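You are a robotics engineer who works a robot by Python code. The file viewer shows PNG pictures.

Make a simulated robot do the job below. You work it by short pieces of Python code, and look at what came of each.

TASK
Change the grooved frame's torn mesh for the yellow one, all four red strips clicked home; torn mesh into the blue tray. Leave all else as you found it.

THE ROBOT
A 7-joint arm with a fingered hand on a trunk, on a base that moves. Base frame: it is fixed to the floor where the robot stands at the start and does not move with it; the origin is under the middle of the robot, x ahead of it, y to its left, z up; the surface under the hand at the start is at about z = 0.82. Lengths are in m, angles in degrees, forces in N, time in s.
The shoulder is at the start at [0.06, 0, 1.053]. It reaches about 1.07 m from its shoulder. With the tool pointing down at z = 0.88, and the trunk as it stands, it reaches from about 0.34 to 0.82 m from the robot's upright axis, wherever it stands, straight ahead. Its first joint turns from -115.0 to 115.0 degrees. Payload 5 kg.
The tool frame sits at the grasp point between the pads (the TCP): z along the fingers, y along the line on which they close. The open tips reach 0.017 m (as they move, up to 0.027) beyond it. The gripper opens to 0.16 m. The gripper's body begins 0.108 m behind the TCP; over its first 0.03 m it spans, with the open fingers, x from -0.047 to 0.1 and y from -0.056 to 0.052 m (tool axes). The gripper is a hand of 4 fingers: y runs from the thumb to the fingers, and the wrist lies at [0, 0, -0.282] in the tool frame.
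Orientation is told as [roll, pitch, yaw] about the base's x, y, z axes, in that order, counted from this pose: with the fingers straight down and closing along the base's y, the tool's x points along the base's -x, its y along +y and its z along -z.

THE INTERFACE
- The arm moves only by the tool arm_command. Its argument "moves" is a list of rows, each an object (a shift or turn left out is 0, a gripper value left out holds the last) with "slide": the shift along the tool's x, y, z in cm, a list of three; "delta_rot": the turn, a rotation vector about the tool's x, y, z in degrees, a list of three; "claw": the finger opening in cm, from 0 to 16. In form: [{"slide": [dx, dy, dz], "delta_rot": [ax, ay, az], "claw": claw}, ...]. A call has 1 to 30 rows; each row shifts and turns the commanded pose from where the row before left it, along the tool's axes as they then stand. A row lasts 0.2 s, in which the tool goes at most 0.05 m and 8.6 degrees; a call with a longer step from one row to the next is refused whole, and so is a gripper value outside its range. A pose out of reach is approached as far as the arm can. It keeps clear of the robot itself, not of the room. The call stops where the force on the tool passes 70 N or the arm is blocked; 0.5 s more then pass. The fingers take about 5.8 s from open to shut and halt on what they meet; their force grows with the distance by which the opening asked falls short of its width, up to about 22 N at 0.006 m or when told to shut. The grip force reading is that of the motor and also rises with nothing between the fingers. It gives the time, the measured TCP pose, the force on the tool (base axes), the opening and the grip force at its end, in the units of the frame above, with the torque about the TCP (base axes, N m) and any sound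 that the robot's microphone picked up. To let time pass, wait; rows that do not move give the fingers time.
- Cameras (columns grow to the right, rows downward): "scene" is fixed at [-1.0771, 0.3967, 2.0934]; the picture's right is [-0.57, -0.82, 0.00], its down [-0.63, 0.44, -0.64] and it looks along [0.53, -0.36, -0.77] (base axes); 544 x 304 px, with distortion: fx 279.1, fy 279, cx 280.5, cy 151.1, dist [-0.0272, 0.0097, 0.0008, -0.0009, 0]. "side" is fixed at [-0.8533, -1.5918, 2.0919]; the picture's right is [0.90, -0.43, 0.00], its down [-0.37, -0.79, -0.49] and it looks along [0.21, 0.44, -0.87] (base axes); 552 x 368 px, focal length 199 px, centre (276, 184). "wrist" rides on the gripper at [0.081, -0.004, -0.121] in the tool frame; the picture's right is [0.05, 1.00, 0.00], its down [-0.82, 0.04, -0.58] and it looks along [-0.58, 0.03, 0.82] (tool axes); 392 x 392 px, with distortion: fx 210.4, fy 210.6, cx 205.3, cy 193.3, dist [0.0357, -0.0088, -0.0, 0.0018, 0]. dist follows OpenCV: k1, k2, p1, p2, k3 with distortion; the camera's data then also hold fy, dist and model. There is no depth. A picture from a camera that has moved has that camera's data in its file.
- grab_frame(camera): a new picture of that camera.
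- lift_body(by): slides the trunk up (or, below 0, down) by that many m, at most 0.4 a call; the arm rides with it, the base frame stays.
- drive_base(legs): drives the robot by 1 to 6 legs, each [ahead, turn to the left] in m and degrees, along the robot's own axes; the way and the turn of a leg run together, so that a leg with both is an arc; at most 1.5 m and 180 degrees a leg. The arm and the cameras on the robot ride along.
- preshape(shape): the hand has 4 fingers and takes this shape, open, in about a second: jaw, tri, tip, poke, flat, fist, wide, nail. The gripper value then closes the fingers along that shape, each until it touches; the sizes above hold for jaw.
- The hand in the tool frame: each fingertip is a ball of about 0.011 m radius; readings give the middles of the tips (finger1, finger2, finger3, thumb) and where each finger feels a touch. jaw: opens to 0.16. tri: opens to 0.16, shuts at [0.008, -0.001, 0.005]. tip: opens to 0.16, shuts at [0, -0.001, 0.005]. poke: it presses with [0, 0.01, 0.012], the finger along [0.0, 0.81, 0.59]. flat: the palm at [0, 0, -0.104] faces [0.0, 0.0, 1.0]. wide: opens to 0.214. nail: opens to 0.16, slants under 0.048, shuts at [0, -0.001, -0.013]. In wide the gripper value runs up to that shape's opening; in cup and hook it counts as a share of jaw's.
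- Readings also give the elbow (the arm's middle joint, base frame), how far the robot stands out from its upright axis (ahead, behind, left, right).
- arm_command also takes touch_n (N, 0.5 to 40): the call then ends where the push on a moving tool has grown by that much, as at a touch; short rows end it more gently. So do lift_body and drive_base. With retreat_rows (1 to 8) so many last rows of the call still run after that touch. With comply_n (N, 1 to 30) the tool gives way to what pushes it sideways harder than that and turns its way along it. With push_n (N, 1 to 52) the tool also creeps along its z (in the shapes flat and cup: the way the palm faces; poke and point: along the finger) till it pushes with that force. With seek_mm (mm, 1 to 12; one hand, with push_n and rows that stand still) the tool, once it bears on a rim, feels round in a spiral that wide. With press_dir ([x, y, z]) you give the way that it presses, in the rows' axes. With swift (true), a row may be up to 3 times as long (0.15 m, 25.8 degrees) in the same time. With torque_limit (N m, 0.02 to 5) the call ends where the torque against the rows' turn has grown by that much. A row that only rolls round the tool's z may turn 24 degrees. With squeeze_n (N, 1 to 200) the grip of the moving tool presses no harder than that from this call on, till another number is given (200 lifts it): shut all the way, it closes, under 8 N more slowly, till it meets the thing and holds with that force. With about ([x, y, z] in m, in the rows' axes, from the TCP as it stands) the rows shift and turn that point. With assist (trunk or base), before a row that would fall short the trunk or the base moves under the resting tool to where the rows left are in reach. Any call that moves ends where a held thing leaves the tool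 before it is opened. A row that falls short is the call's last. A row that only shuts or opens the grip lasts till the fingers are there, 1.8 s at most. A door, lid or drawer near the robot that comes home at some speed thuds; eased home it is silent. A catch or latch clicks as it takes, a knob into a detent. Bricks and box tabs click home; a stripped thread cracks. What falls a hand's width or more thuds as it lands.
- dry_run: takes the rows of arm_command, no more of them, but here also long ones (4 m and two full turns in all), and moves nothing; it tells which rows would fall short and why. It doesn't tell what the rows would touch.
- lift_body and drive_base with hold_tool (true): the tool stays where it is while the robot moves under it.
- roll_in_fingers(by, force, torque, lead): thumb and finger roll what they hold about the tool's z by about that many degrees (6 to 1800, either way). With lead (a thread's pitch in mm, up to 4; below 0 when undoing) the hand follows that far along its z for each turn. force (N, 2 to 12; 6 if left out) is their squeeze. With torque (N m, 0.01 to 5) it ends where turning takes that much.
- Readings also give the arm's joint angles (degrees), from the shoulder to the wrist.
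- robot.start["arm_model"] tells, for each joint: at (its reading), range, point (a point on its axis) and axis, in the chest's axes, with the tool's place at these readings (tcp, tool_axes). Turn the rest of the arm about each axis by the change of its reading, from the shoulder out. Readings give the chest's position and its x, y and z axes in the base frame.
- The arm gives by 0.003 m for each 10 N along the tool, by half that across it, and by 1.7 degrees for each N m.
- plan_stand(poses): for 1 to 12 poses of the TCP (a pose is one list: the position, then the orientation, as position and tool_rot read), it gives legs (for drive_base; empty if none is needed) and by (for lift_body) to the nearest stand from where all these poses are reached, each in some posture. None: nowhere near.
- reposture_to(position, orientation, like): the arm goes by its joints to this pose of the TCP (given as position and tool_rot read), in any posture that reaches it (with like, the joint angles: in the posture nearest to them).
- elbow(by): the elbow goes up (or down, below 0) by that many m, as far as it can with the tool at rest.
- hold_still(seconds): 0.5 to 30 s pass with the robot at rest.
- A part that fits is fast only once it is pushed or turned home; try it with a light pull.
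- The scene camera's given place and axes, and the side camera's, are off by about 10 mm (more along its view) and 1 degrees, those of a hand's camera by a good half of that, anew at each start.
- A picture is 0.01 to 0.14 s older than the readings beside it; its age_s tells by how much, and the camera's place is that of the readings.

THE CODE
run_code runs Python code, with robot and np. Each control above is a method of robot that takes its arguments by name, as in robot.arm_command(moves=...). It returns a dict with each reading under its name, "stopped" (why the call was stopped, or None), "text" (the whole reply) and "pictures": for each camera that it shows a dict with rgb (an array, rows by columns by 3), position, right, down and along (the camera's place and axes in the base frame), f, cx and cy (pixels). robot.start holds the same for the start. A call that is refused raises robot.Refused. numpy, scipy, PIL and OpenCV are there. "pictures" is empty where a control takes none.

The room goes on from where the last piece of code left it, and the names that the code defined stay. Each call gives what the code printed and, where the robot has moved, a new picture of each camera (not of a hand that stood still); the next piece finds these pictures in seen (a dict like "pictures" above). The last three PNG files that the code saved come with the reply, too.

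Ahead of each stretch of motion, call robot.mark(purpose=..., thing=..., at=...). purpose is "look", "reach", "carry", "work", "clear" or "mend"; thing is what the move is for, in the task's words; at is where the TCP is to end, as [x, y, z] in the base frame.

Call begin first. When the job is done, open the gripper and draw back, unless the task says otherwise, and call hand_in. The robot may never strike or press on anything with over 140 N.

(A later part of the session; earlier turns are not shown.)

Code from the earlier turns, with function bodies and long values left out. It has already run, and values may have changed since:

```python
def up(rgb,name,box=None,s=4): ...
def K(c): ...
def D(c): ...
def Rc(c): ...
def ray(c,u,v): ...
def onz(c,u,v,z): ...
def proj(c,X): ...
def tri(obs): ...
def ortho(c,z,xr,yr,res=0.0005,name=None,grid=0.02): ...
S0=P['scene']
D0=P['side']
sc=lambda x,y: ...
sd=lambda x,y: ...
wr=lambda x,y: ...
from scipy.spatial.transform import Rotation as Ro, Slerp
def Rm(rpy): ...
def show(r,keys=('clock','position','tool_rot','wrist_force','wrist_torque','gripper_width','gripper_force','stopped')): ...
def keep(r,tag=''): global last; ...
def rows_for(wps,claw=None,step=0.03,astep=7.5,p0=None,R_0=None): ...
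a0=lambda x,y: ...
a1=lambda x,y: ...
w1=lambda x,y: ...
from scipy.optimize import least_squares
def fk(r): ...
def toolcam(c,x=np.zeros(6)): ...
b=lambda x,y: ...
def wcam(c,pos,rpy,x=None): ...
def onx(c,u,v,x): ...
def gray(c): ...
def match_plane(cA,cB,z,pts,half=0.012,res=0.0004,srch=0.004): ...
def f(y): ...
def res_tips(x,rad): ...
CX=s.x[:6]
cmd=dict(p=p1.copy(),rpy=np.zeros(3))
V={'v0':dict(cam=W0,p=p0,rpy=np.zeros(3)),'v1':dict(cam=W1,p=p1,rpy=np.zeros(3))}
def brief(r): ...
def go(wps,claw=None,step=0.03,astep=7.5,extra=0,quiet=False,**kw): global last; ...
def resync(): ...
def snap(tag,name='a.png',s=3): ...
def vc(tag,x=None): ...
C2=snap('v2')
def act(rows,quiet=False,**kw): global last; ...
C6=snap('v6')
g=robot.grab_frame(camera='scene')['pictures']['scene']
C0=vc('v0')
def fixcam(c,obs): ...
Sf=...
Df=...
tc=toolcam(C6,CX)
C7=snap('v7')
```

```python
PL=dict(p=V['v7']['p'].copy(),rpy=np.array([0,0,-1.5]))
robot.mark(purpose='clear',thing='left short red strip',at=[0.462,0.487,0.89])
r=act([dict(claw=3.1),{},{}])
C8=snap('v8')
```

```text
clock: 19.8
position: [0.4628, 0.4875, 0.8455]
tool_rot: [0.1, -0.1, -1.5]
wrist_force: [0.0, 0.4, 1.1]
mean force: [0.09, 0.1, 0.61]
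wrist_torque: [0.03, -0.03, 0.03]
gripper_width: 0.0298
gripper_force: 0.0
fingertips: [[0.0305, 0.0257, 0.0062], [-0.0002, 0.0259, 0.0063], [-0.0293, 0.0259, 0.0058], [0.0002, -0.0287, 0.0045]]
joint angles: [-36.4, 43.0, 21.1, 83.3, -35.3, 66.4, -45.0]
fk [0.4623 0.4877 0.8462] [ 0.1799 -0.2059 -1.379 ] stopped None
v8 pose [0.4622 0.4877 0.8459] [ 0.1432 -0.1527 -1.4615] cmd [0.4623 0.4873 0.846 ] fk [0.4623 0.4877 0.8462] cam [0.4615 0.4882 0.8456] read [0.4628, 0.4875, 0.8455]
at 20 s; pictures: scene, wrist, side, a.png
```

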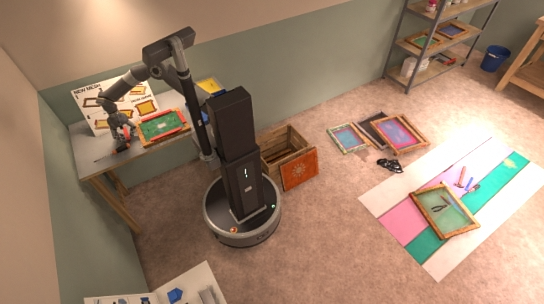

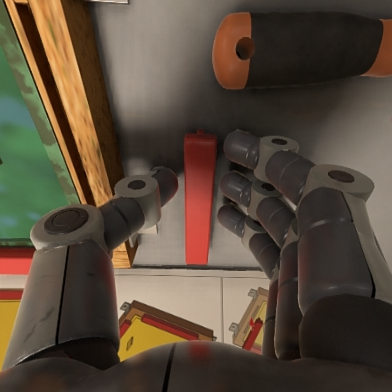

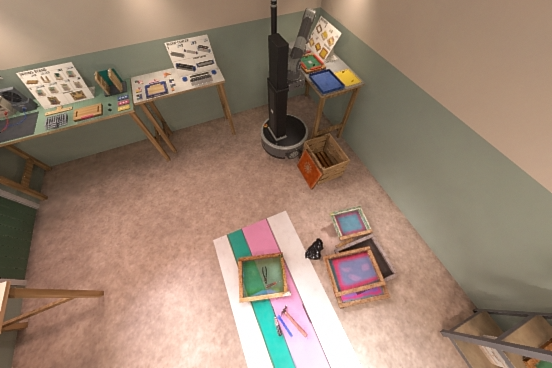

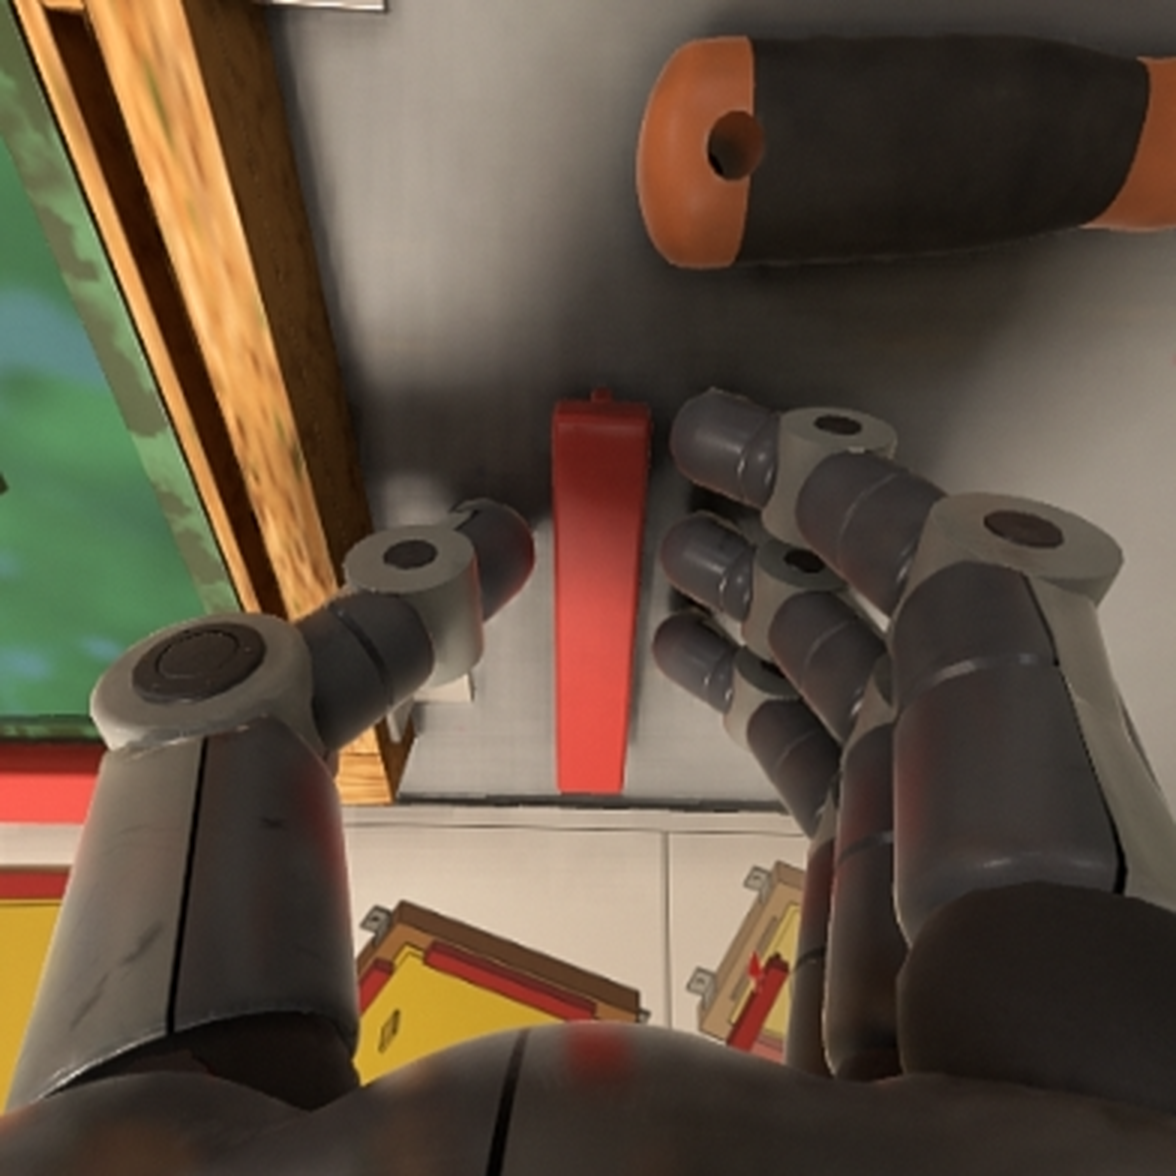

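```python
t3=lambda c,x,y:(c,x/3-.5,y/3-.5)
C1=vc('v1')
print(tri([t3(C1,622,763),t3(C6,526,822),t3(C7,402,900),t3(C2,616,860)]))
print(tri([t3(C1,738,953),t3(C0,830,892)]))
print(tri([t3(C1,485,940),t3(C0,614,879)]))
print(tri([t3(C1,625,847),t3(C6,520,914),t3(C7,390,1029),t3(C2,620,950)]))
print(tri([(Sf,)+sc(75,287)[1:],(Df,)+sd(460,145)[1:]]),tri([(Sf,)+sc(585,165)[1:],(Df,)+sd(646,298)[1:]]))
def ease(t,a=0.25):
    t=np.clip(t,0,1);v=1/(1-a)
    return np.where(t<a,v*t*t/(2*a),np.where(t>1-a,1-v*(1-t)**2/(2*a),v*(t-a/2)))
def hop(p1,rpy1,ztop,n=None,t0=0.12,t1=0.95,up_t=0.3,dn_t=0.3,vmax=0.03,amax=8.0,p0=None,rpy0=None):
    p0=cmd['p'] if p0 is None else np.array(p0);rpy0=cmd['rpy'] if rpy0 is None else np.array(rpy0);p1=np.array(p1,float);rpy1=np.array(rpy1,float)
    for N in range(n or 8,61):
        t=np.arange(0,N+1)/N;s=ease((t-t0)/(t1-t0));sr=ease((t-t0)/(t1-t0),0.08)
        Pp=p0+(p1-p0)*s[:,None];E=rpy0+(rpy1-rpy0)*sr[:,None]
        Pp[:,2]=p0[2]+(ztop-p0[2])*np.sin(np.pi/2*np.clip(t/up_t,0,1))+(p1[2]-ztop)*ease((t-1+dn_t)/dn_t,0.4)
        if np.linalg.norm(np.diff(Pp,axis=0),axis=1).max()<=vmax and np.linalg.norm(np.diff(E,axis=0),axis=1).max()<=amax: break
    return [(Pp[i],E[i]) for i in range(1,N+1)]
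def dry(wps,p0=None,rpy0=None):
    rows=rows_for(wps,None,0.049,8.55,p0=cmd['p'] if p0 is None else p0,R_0=Rm(cmd['rpy'] if rpy0 is None else rpy0));print(len(rows),robot.dry_run(moves=rows)['text'])
YAW=-1.4
FC=np.array([0.4295,0.279]);ca,sa=np.cos(np.radians(YAW)),np.sin(np.radians(YAW))
def fr(u,v,z): return np.array([FC[0]+ca*u-sa*v,FC[1]+sa*u+ca*v,z])
print(fr(-0.031,0.131,0),fr(0.031,-0.131,0))
w=hop(fr(0.031,-0.131,0.897),(0,0,YAW-180),0.915,t0=0.1,t1=1.0,amax=8.3)
for a in w[:6]: print(a)
dry(w)
print(robot.plan_stand(poses=[[0.524,0.555,0.846,0,0,178.6],[0.68,0.08,0.846,0,0,0],[0.68,0.145,0.846,0,0,0],[0.328,0.28,0.866,0,0,-91.4]])['text'])
```

```text
(array([0.603 , 0.4196, 0.8501]), [0.0008, 0.0016, 0.001, 0.0003])
(array([0.6321, 0.4677, 0.9223]), [0.0002, 0.0002])
(array([0.6328, 0.3628, 0.9183]), [0.0, 0.0])
(array([0.6204, 0.4211, 0.8826]), [0.0008, 0.0004, 0.0005, 0.0004])
(array([0.7626, 0.6595, 1.0734]), [0.0028, 0.0028]) (array([0.741 , 0.2368, 1.0648]), [0.0151, 0.0151])
[0.4017 0.4107 0.    ] [0.4573 0.1473 0.    ]
(array([0.4623, 0.4873, 0.8593]), array([ 0. ,  0. , -1.5]))
(array([0.4623, 0.4873, 0.8721]), array([ 0. ,  0. , -1.5]))
(array([0.4623, 0.4872, 0.8839]), array([ 0.    ,  0.    , -1.6863]))
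(array([0.4622, 0.4847, 0.8943]), array([ 0.    ,  0.    , -4.9978]))
(array([0.4622, 0.4792, 0.9029]), array([  0.    ,   0.    , -12.1865]))
(array([0.462 , 0.4706, 0.9094]), array([  0.    ,   0.    , -20.2335]))
27 every row is in reach
fingertips at the last pose, as now bent (base frame): [[0.487, 0.12, 0.891], [0.457, 0.121, 0.891], [0.427, 0.122, 0.891], [0.458, 0.175, 0.893]]
legs: [[0.0, 45.0], [0.1061, 0.0], [0.0, -45.0]]
by: 0.0
at 20 s; pictures: scene, wrist, side
```

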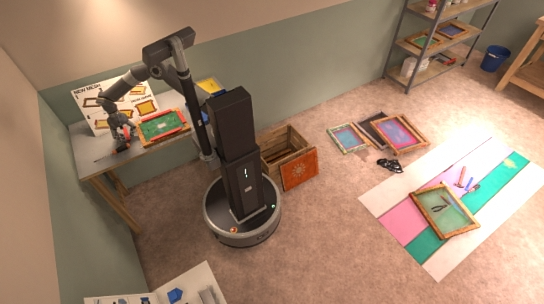

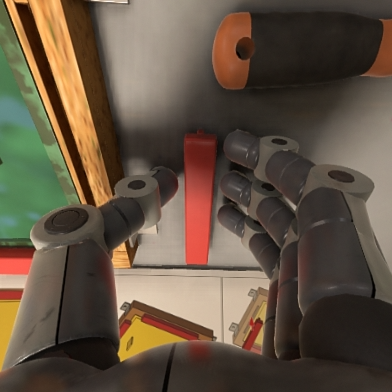

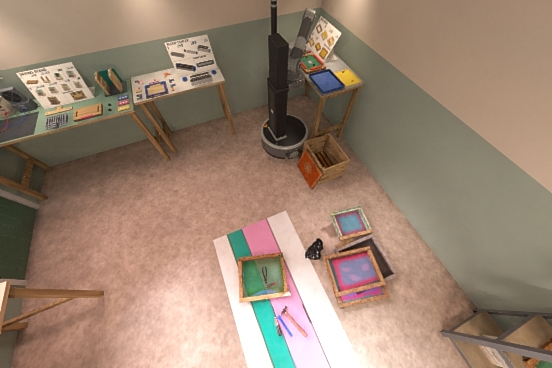

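```python
def longrows(wps):
    p=cmd['p'].copy();R=Rm(cmd['rpy']);rows=[]
    for q,e in wps:
        Q=Rm(e);rows.append(dict(slide=[float(a) for a in R.T@(np.array(q)-p)*100],delta_rot=[float(a) for a in np.degrees(Ro.from_matrix(R.T@Q).as_rotvec())]));p=np.array(q,float);R=Q
    return rows
for p in [[0.512,0.555,0.846,0,0,178.6],[0.68,0.08,0.846,0,0,0],[0.68,0.145,0.846,0,0,0],[0.328,0.28,0.866,0,0,-91.4],[0.43,0.0,0.86,0,0,0],[0.43,-0.16,0.86,0,0,0]]: print(p,robot.plan_stand(poses=[p])['text'])
w=[((0.46,0.32,0.915),(0,0,-90)),((0.457,0.147,0.866),(0,0,-181)),((0.457,0.147,0.915),(0,0,-181)),((0.512,0.555,0.915),(0,0,-181)),((0.512,0.555,0.84),(0,0,-181)),((0.512,0.555,0.915),(0,0,-181)),((0.328,0.28,0.9),(0,0,-91)),((0.328,0.28,0.86),(0,0,-91)),((0.328,0.28,0.91),(0,0,-91)),((0.68,0.08,0.91),(0,0,0)),((0.68,0.08,0.84),(0,0,0)),((0.53,0.27,0.86),(0,0,-91))]
print(robot.dry_run(moves=longrows(w))['text'])
```

```text
[0.512, 0.555, 0.846, 0, 0, 178.6] legs: [[0.0, 45.0], [0.1061, 0.0], [0.0, -45.0]]
by: 0.0
[0.68, 0.08, 0.846, 0, 0, 0] legs: []
by: 0.0
[0.68, 0.145, 0.846, 0, 0, 0] legs: [[0.0, -90.0], [-0.075, 0.0], [0.0, 90.0]]
by: 0.0
[0.328, 0.28, 0.866, 0, 0, -91.4] legs: []
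by: 0.0
[0.43, 0.0, 0.86, 0, 0, 0] legs: []
by: 0.0
[0.43, -0.16, 0.86, 0, 0, 0] legs: []
by: 0.0
every row is in reach
fingertips at the last pose, as now bent (base frame): [[0.557, 0.299, 0.854], [0.556, 0.269, 0.854], [0.556, 0.239, 0.854], [0.502, 0.27, 0.856]]
at 20 s; pictures: scene, wrist, side
```

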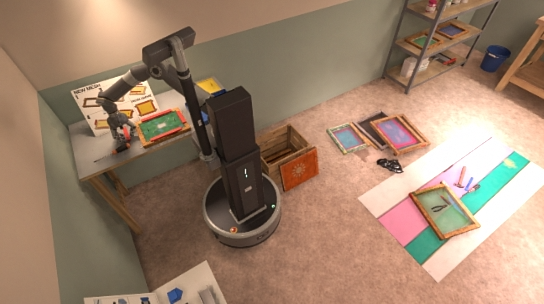

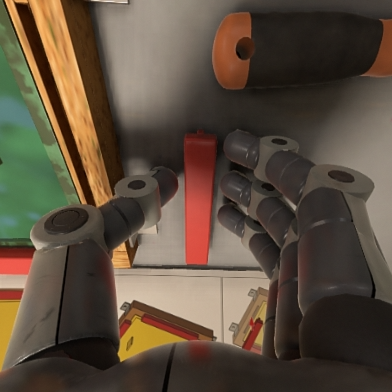

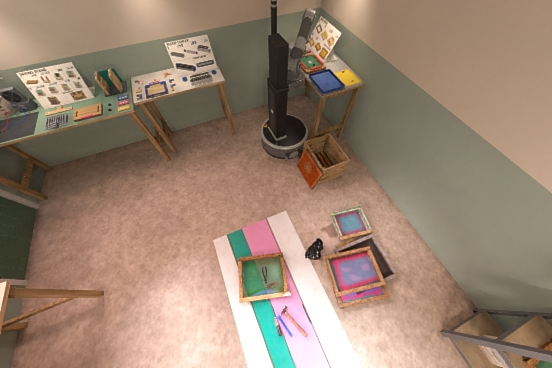

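```python
def fly(w,claw=None,**kw): return go(w,claw=claw,step=0.049,astep=8.55,**kw)
robot.mark(purpose='reach',thing='right short red strip',at=[0.457,0.147,0.866])
w=hop(fr(0.031,-0.131,0.897),(0,0,YAW-180),0.915,t0=0.1,t1=1.0,amax=8.3)
r=fly(w)
C9=snap('v9')
ortho(C9,0.8605,(0.28,0.58),(0.0,0.32),res=0.0003,name='b.png')
```

```text
clock: 25.8
position: [0.4574, 0.1459, 0.8972]
tool_rot: [-0.1, 0.0, 178.5]
wrist_force: [0.5, 0.5, -0.2]
wrist_torque: [0.01, 0.0, 0.02]
gripper_width: 0.0301
gripper_force: 0.1
fingertips: [[0.0305, 0.0257, 0.0062], [-0.0002, 0.0259, 0.0063], [-0.0293, 0.0259, 0.0058], [0.0002, -0.0287, 0.0045]]
joint angles: [-33.1, 11.6, -14.0, 123.1, -10.0, 53.2, 93.9]
fk [0.4567 0.1468 0.8967] [ -0.1391   0.0374 178.5752] stopped None
v9 pose [0.457  0.1468 0.897 ] [ -0.132   -0.0016 178.5788] cmd [0.4573 0.1473 0.897 ] fk [0.4567 0.1468 0.8967] cam [0.4572 0.1477 0.8974] read [0.4574, 0.1459, 0.8972]
at 26 s; pictures: scene, wrist, side, a.png, b.png
```

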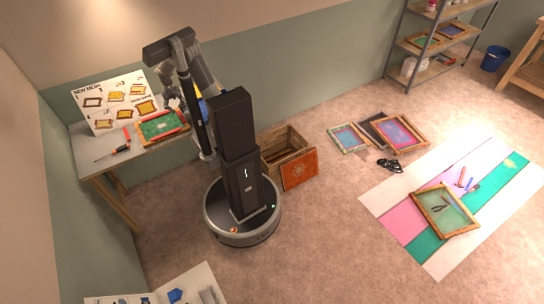

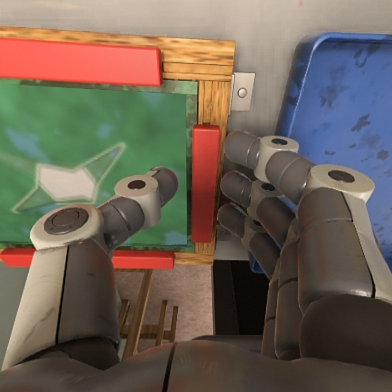

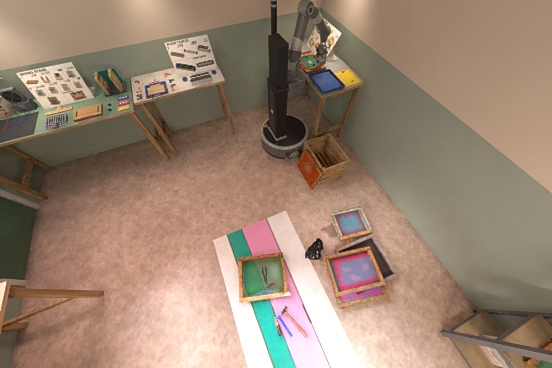

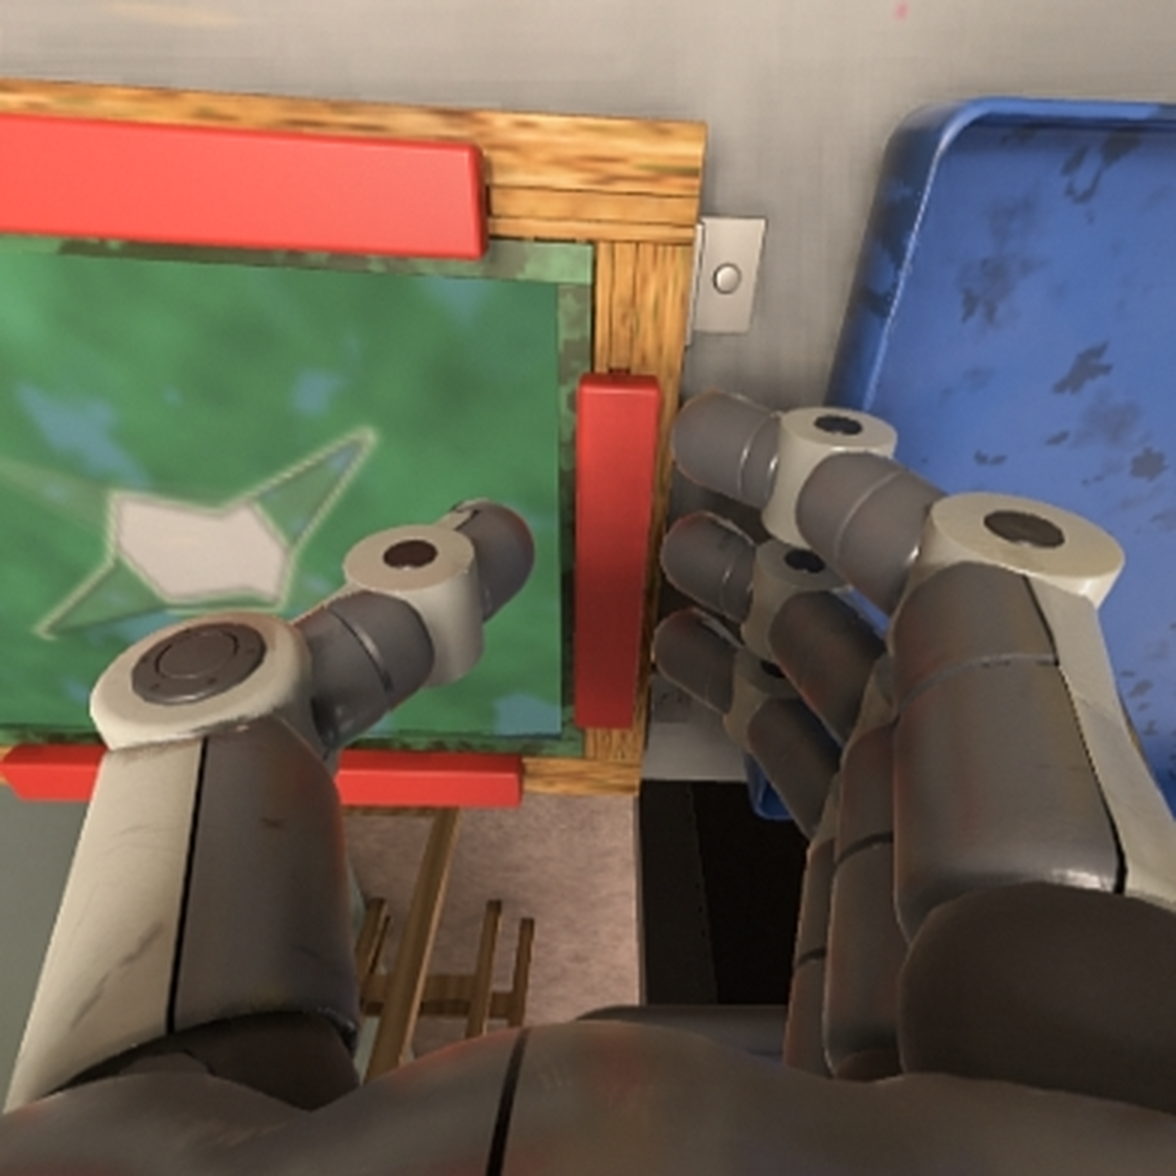

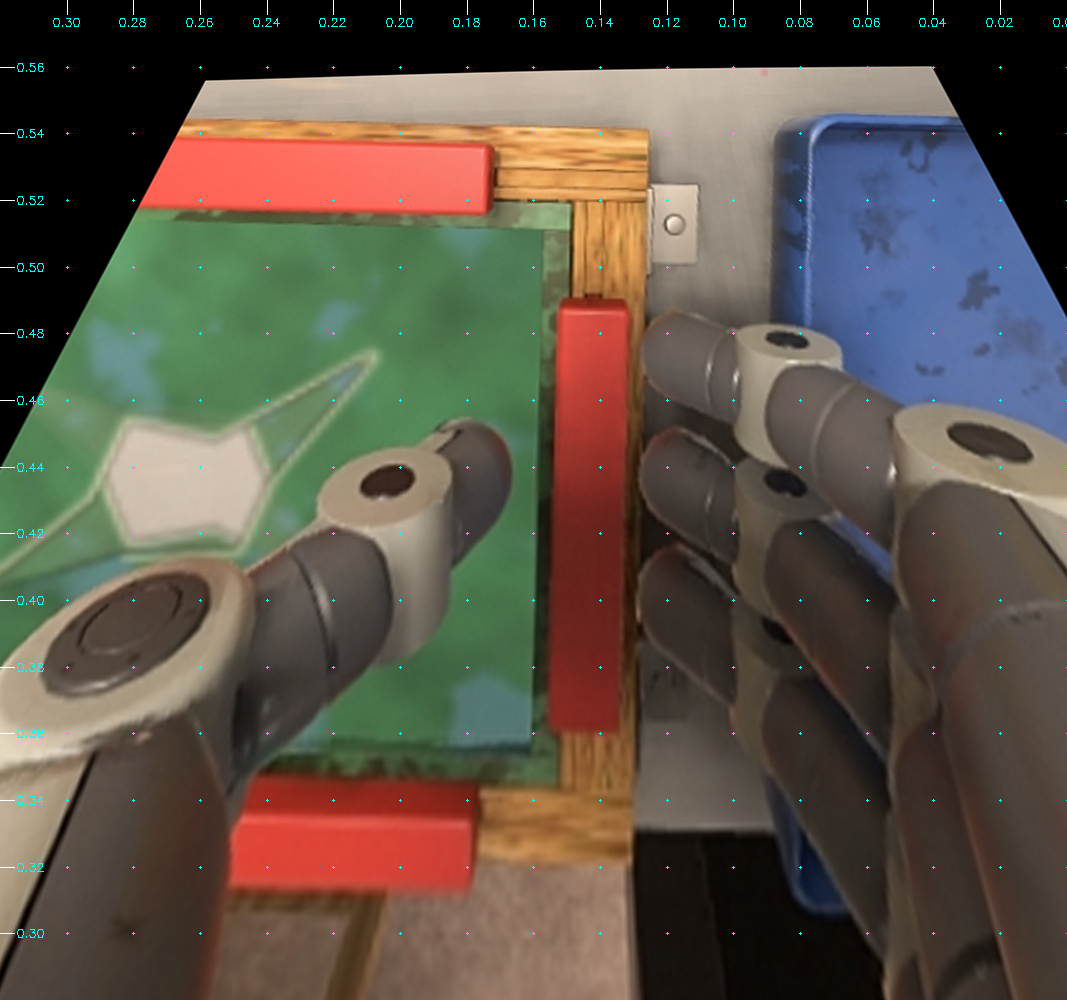

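```python
e=(0,0,YAW-180)
r=go([((0.456,0.1433,0.886),e,None,0.006),((0.456,0.1433,0.871),e,None,0.005),((0.456,0.1433,0.860),e,None,0.0012)],touch_n=3)
if r['stopped'] and r['position'][2]<0.869:
    r=act([dict(claw=0),{},{}],push_n=4)
C10=snap('v10')
```

```text
clock: 28.8
position: [0.4557, 0.1441, 0.8663]
tool_rot: [-0.2, 0.0, 178.6]
wrist_force: [-0.2, 0.1, 0.8]
wrist_torque: [0.01, 0.01, -0.03]
gripper_width: 0.031
gripper_force: 0.1
fingertips: [[0.0305, 0.0257, 0.0062], [-0.0002, 0.0259, 0.0063], [-0.0293, 0.0259, 0.0058], [0.0002, -0.0287, 0.0045]]
touch: [-, -, -, [0.0001, -0.0311, 0.019]]
joint angles: [-32.2, 14.6, -13.7, 124.7, -7.0, 47.9, 93.8]
stopped in row 12: the force on the tool changed by as much as was asked; the commanded pose now lies on the row's line, as far along as the tool got
fk [0.4563 0.1432 0.8666] [ -0.2265  -0.006  178.439 ] stopped stopped in row 12: the force on the tool changed by as much as was asked; the commanded pose now lies on the row's line, as far along as the tool got
clock: 30.9
position: [0.4563, 0.1419, 0.8655]
tool_rot: [-0.1, 0.1, 178.5]
wrist_force: [0.8, -2.2, 3.7]
mean force: [2.16, -2.65, 3.48]
wrist_torque: [-0.02, -0.01, -0.03]
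gripper_width: 0.0184
gripper_force: 22.1
fingertips: [[0.0298, 0.019, 0.0058], [0.0006, 0.019, 0.0067], [-0.0301, 0.0195, 0.006], [0.0004, -0.0195, 0.0031]]
touch: [[0.0315, 0.0118, 0.0074], [0.0011, 0.0117, 0.0082], [-0.0299, 0.0122, 0.0084], [0.0004, -0.012, 0.0067]]
joint angles: [-32.3, 14.6, -13.8, 124.9, -7.1, 47.6, 93.9]
fk [0.4559 0.1421 0.8656] [ -0.1015   0.093  178.555 ] stopped None
v10 pose [0.4562 0.1422 0.8657] [ -0.1023   0.0745 178.5512] cmd [0.4561 0.142  0.8656] fk [0.4559 0.1421 0.8656] cam [0.4566 0.1428 0.8663] read [0.4563, 0.1419, 0.8655]
at 31 s; pictures: scene, wrist, side, a.png
```

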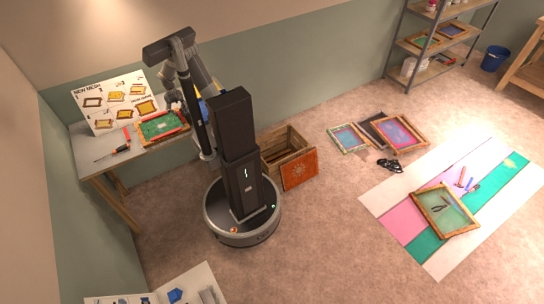

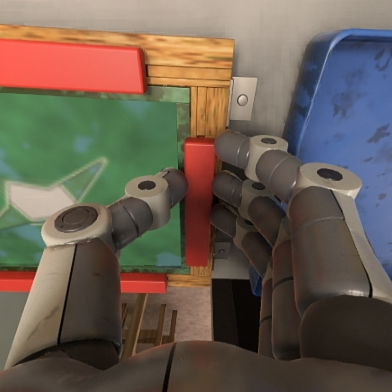

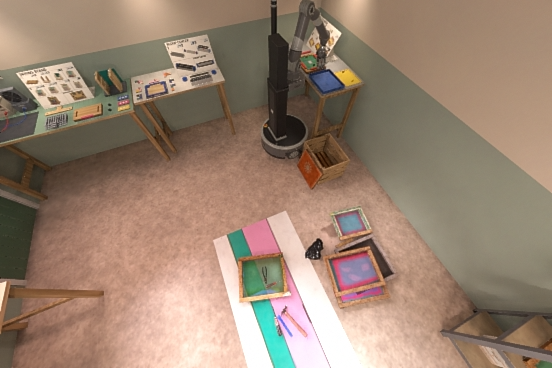

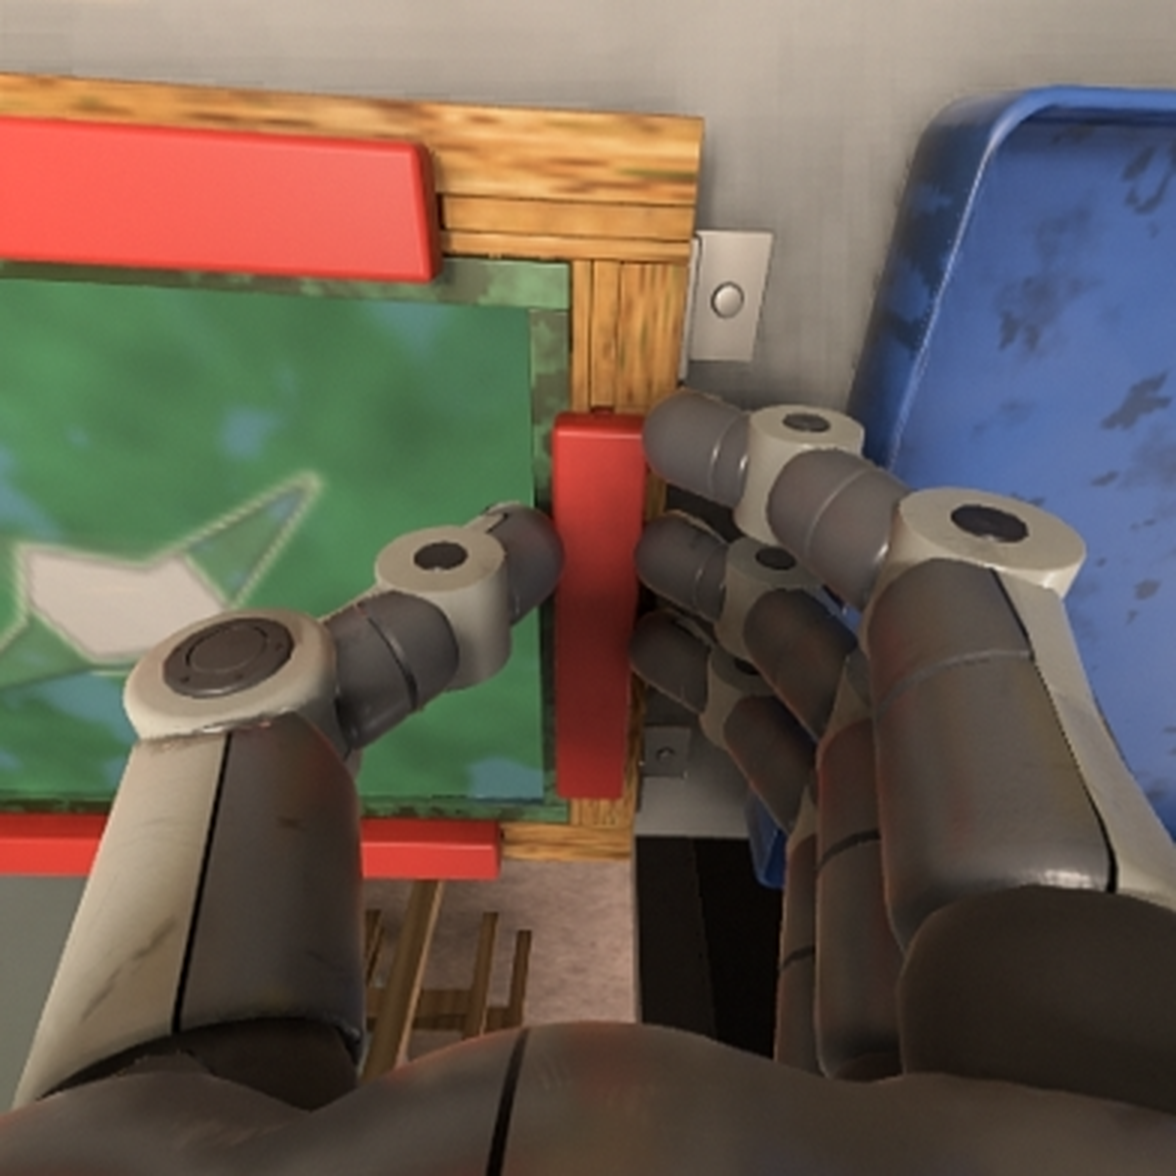

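```python
robot.mark(purpose='work',thing='right short red strip',at=[0.456,0.142,0.884])
r=act([dict(slide=[-0.005,0.012,-0.1]) for _ in range(5)]+[dict(slide=[0,0,-d]) for d in (0.2,0.3,0.4,0.4)]);resync()
C11=snap('v11')
```

```text
clock: 33.1
position: [0.4549, 0.1429, 0.8818]
tool_rot: [-0.1, 0.1, 178.6]
wrist_force: [0.1, 0.5, 0.3]
wrist_torque: [0.02, -0.02, 0.0]
gripper_width: 0.0181
gripper_force: 21.9
fingertips: [[0.0298, 0.019, 0.0058], [0.0006, 0.019, 0.0067], [-0.0301, 0.0195, 0.006], [-0.0003, -0.0217, 0.0028]]
touch: [[0.0295, 0.0111, 0.0057], [-0.0002, 0.0103, 0.0064], [-0.0297, 0.0109, 0.006], [0.0003, -0.0112, 0.0059]]
joint angles: [-32.6, 12.7, -14.0, 124.3, -8.7, 50.5, 93.8]
heard: pop
fk [0.4551 0.1425 0.8824] [ -0.123    0.0665 178.539 ] stopped None
v11 pose [0.4553 0.1429 0.8822] [ -0.1014   0.0912 178.5966] cmd [0.455  0.1427 0.8822] fk [0.4551 0.1425 0.8824] cam [0.4559 0.1437 0.8822] read [0.4549, 0.1429, 0.8818]
at 33 s; pictures: scene, wrist, side, a.png
```

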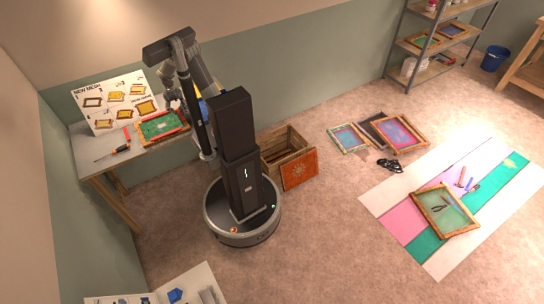

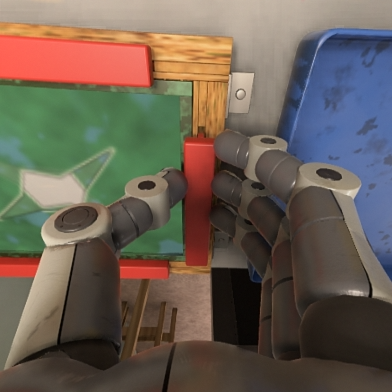

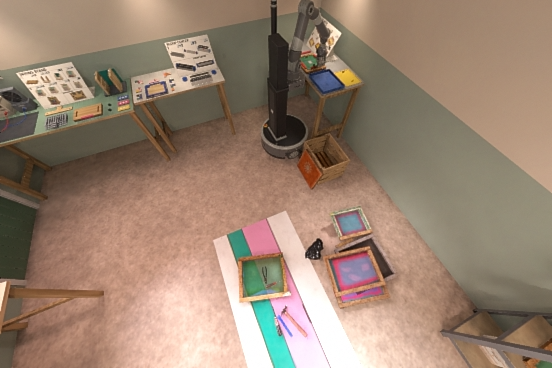

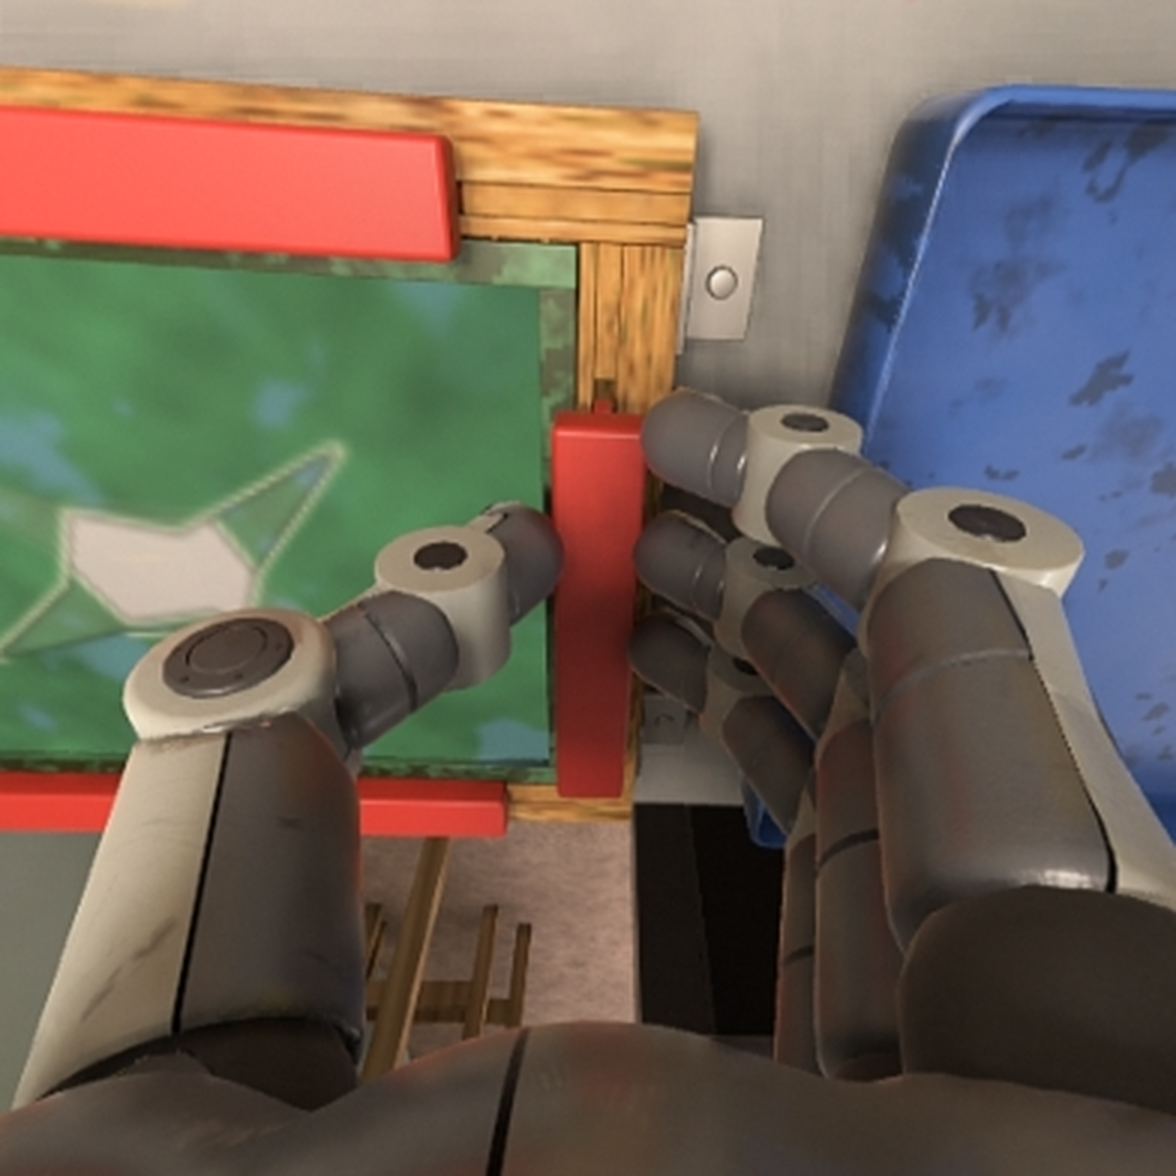

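```python
cmd['rpy']=np.array([0,0,YAW-180.]);e=(0,0,YAW-180)
def unwrap():
    if cmd['rpy'][2]>90: cmd['rpy'][2]-=360
_rs=resync
def resync(): _rs();unwrap()
robot.mark(purpose='carry',thing='right short red strip',at=[0.512,0.56,0.846])
w=hop((0.512,0.56,0.862),e,0.922,t0=0.08,t1=0.93,up_t=0.2,dn_t=0.27,vmax=0.032)
print([tuple(a[0].round(3)) for a in w])
r=fly(w)
C12=snap('v12')
```

```text
[(np.float64(0.455), np.float64(0.143), np.float64(0.897)), (np.float64(0.455), np.float64(0.143), np.float64(0.909)), (np.float64(0.456), np.float64(0.149), np.float64(0.918)), (np.float64(0.458), np.float64(0.161), np.float64(0.922)), (np.float64(0.46), np.float64(0.181), np.float64(0.922)), (np.float64(0.464), np.float64(0.208), np.float64(0.922)), (np.float64(0.468), np.float64(0.239), np.float64(0.922)), (np.float64(0.472), np.float64(0.27), np.float64(0.922)), (np.float64(0.477), np.float64(0.301), np.float64(0.922)), (np.float64(0.481), np.float64(0.332), np.float64(0.922)), (np.float64(0.485), np.float64(0.364), np.float64(0.922)), (np.float64(0.489), np.float64(0.395), np.float64(0.922)), (np.float64(0.494), np.float64(0.426), np.float64(0.922)), (np.float64(0.498), np.float64(0.457), np.float64(0.922)), (np.float64(0.502), np.float64(0.488), np.float64(0.922)), (np.float64(0.506), np.float64(0.516), np.float64(0.92)), (np.float64(0.509), np.float64(0.538), np.float64(0.911)), (np.float64(0.511), np.float64(0.552), np.float64(0.895)), (np.float64(0.512), np.float64(0.559), np.float64(0.878)), (np.float64(0.512), np.float64(0.56), np.float64(0.866)), (np.float64(0.512), np.float64(0.56), np.float64(0.862))]
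clock: 37.7
position: [0.5146, 0.5611, 0.861]
tool_rot: [-0.1, 0.0, 178.6]
wrist_force: [-0.3, 0.5, 0.1]
wrist_torque: [0.0, 0.02, -0.02]
gripper_width: 0.018
gripper_force: 22.0
fingertips: [[0.0298, 0.019, 0.0058], [0.0006, 0.019, 0.0067], [-0.0301, 0.0195, 0.006], [-0.0003, -0.0217, 0.0028]]
touch: [[0.0295, 0.0111, 0.0054], [0.0003, 0.0115, 0.0058], [-0.03, 0.0107, 0.0064], [-0.0002, -0.0108, 0.0063]]
joint angles: [-54.0, 54.9, -6.4, 55.7, -18.0, 82.3, 116.1]
fk [0.514  0.561  0.8622] [ -0.1522   0.0911 178.6431] stopped None
v12 pose [0.5143 0.561  0.8616] [ -0.1171   0.0433 178.6137] cmd [0.512 0.56  0.862] fk [0.514  0.561  0.8622] cam [0.5145 0.5611 0.8609] read [0.5146, 0.5611, 0.861]
at 38 s; pictures: scene, wrist, side, a.png
```

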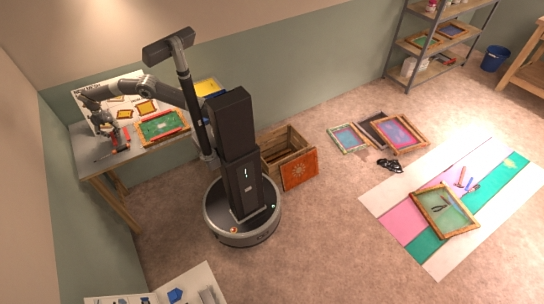

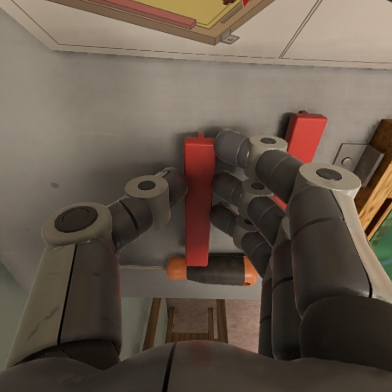

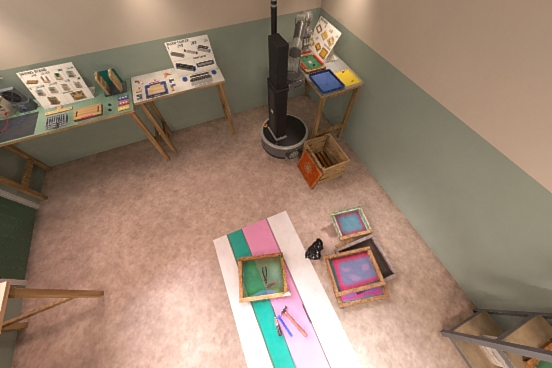

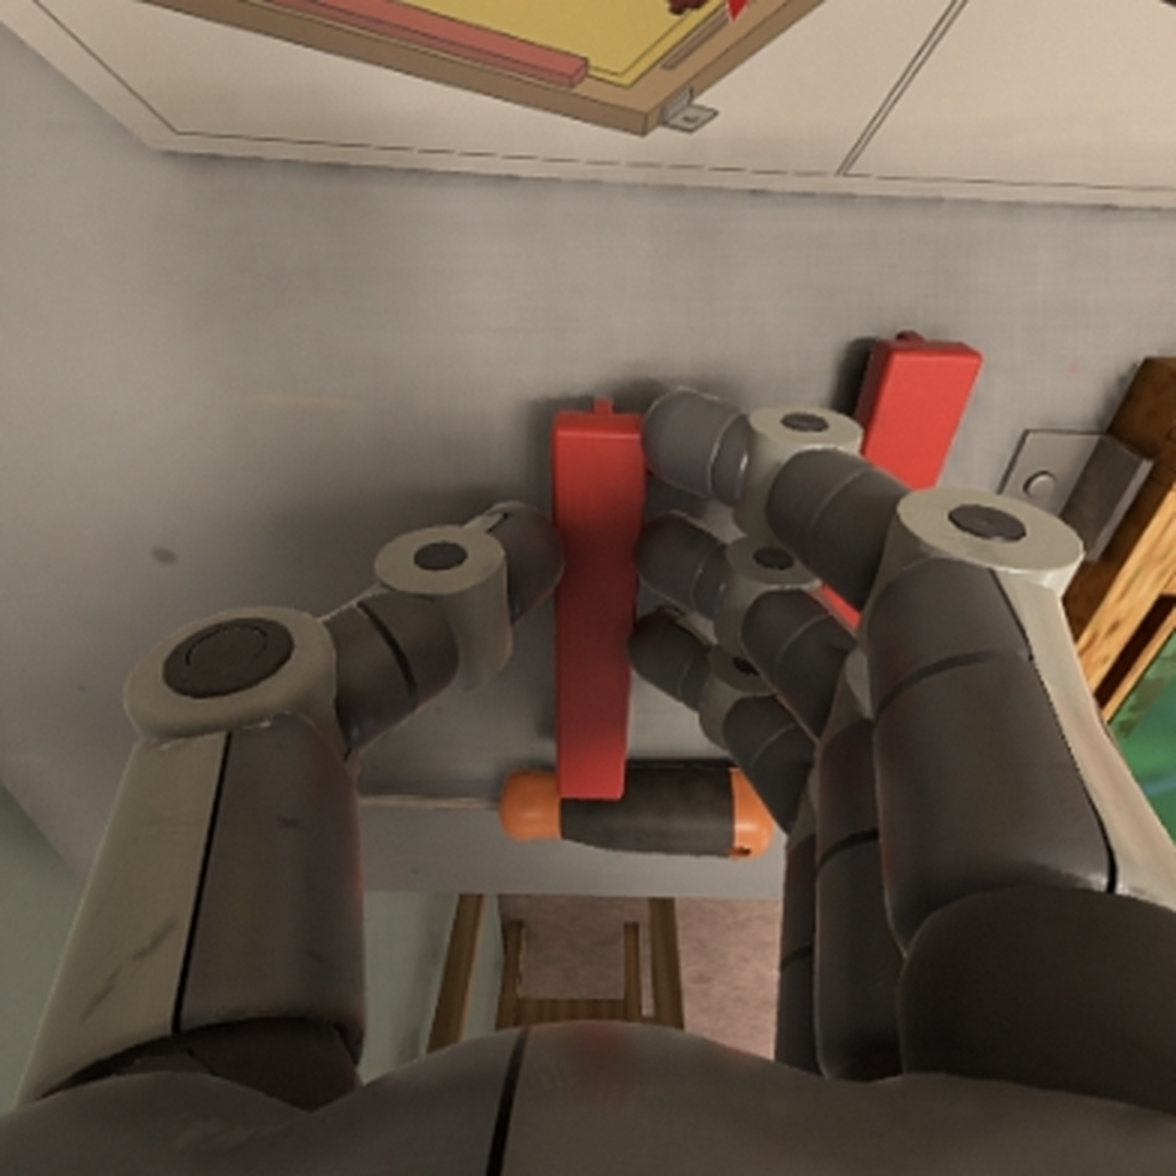

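```python
def setdown(zfast=0.849):
    p=cmd['p'].copy();e=cmd['rpy'].copy()
    r=go([((p[0],p[1],zfast),e,None,0.004),((p[0],p[1],0.840),e,None,0.001)],touch_n=2)
    return r
r=setdown()
C13=snap('v13',None)
if r['stopped'] and r['position'][2]<0.8485:
    robot.mark(purpose='clear',thing='right short red strip',at=[0.514,0.561,0.89])
    r=act([dict(claw=3.1),{}])
C14=snap('v14')
```

```text
clock: 39.9
position: [0.5147, 0.5616, 0.8461]
tool_rot: [-0.1, 0.0, 178.6]
wrist_force: [0.1, -0.5, 0.7]
wrist_torque: [-0.01, -0.01, 0.04]
gripper_width: 0.018
gripper_force: 21.9
fingertips: [[0.0298, 0.019, 0.0058], [0.0006, 0.019, 0.0067], [-0.0301, 0.0195, 0.006], [-0.0003, -0.0217, 0.0028]]
touch: [[0.0301, 0.0111, 0.0056], [-0.0001, 0.0113, 0.0055], [-0.0303, 0.0108, 0.0062], [0.0, -0.0115, 0.0057]]
joint angles: [-54.0, 55.8, -6.3, 56.5, -17.2, 80.3, 116.9]
stopped in row 9: the force on the tool changed by as much as was asked; the commanded pose now lies on the row's line, as far along as the tool got
fk [0.5132 0.5606 0.8456] [ -0.0924   0.0063 178.5355] stopped stopped in row 9: the force on the tool changed by as much as was asked; the commanded pose now lies on the row's line, as far along as the tool got
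v13 pose [0.5139 0.561  0.8459] [ -0.0797  -0.0153 178.5795] cmd [0.5138 0.561  0.8458] fk [0.5132 0.5606 0.8456] cam [0.5144 0.5613 0.8464] read [0.5147, 0.5616, 0.8461]
clock: 41.3
position: [0.5147, 0.5616, 0.8457]
tool_rot: [-0.1, 0.0, 178.6]
wrist_force: [-0.2, 0.4, 0.5]
mean force: [-0.04, -0.05, 0.79]
wrist_torque: [0.02, 0.0, -0.01]
gripper_width: 0.0305
gripper_force: 0.1
fingertips: [[0.0302, 0.0262, 0.0068], [-0.0004, 0.0263, 0.0064], [-0.0304, 0.0266, 0.0062], [0.0, -0.0281, 0.0043]]
joint angles: [-54.0, 55.8, -6.3, 56.5, -17.2, 80.2, 116.9]
fk [0.5136 0.5608 0.8455] [ -0.1257   0.078  178.5854] stopped None
v14 pose [0.5141 0.5612 0.8457] [ -0.0884   0.0052 178.5959] cmd [0.5138 0.561  0.8458] fk [0.5136 0.5608 0.8455] cam [0.5145 0.5614 0.846 ] read [0.5147, 0.5616, 0.8457]
at 41 s; pictures: scene, wrist, side, a.png
```

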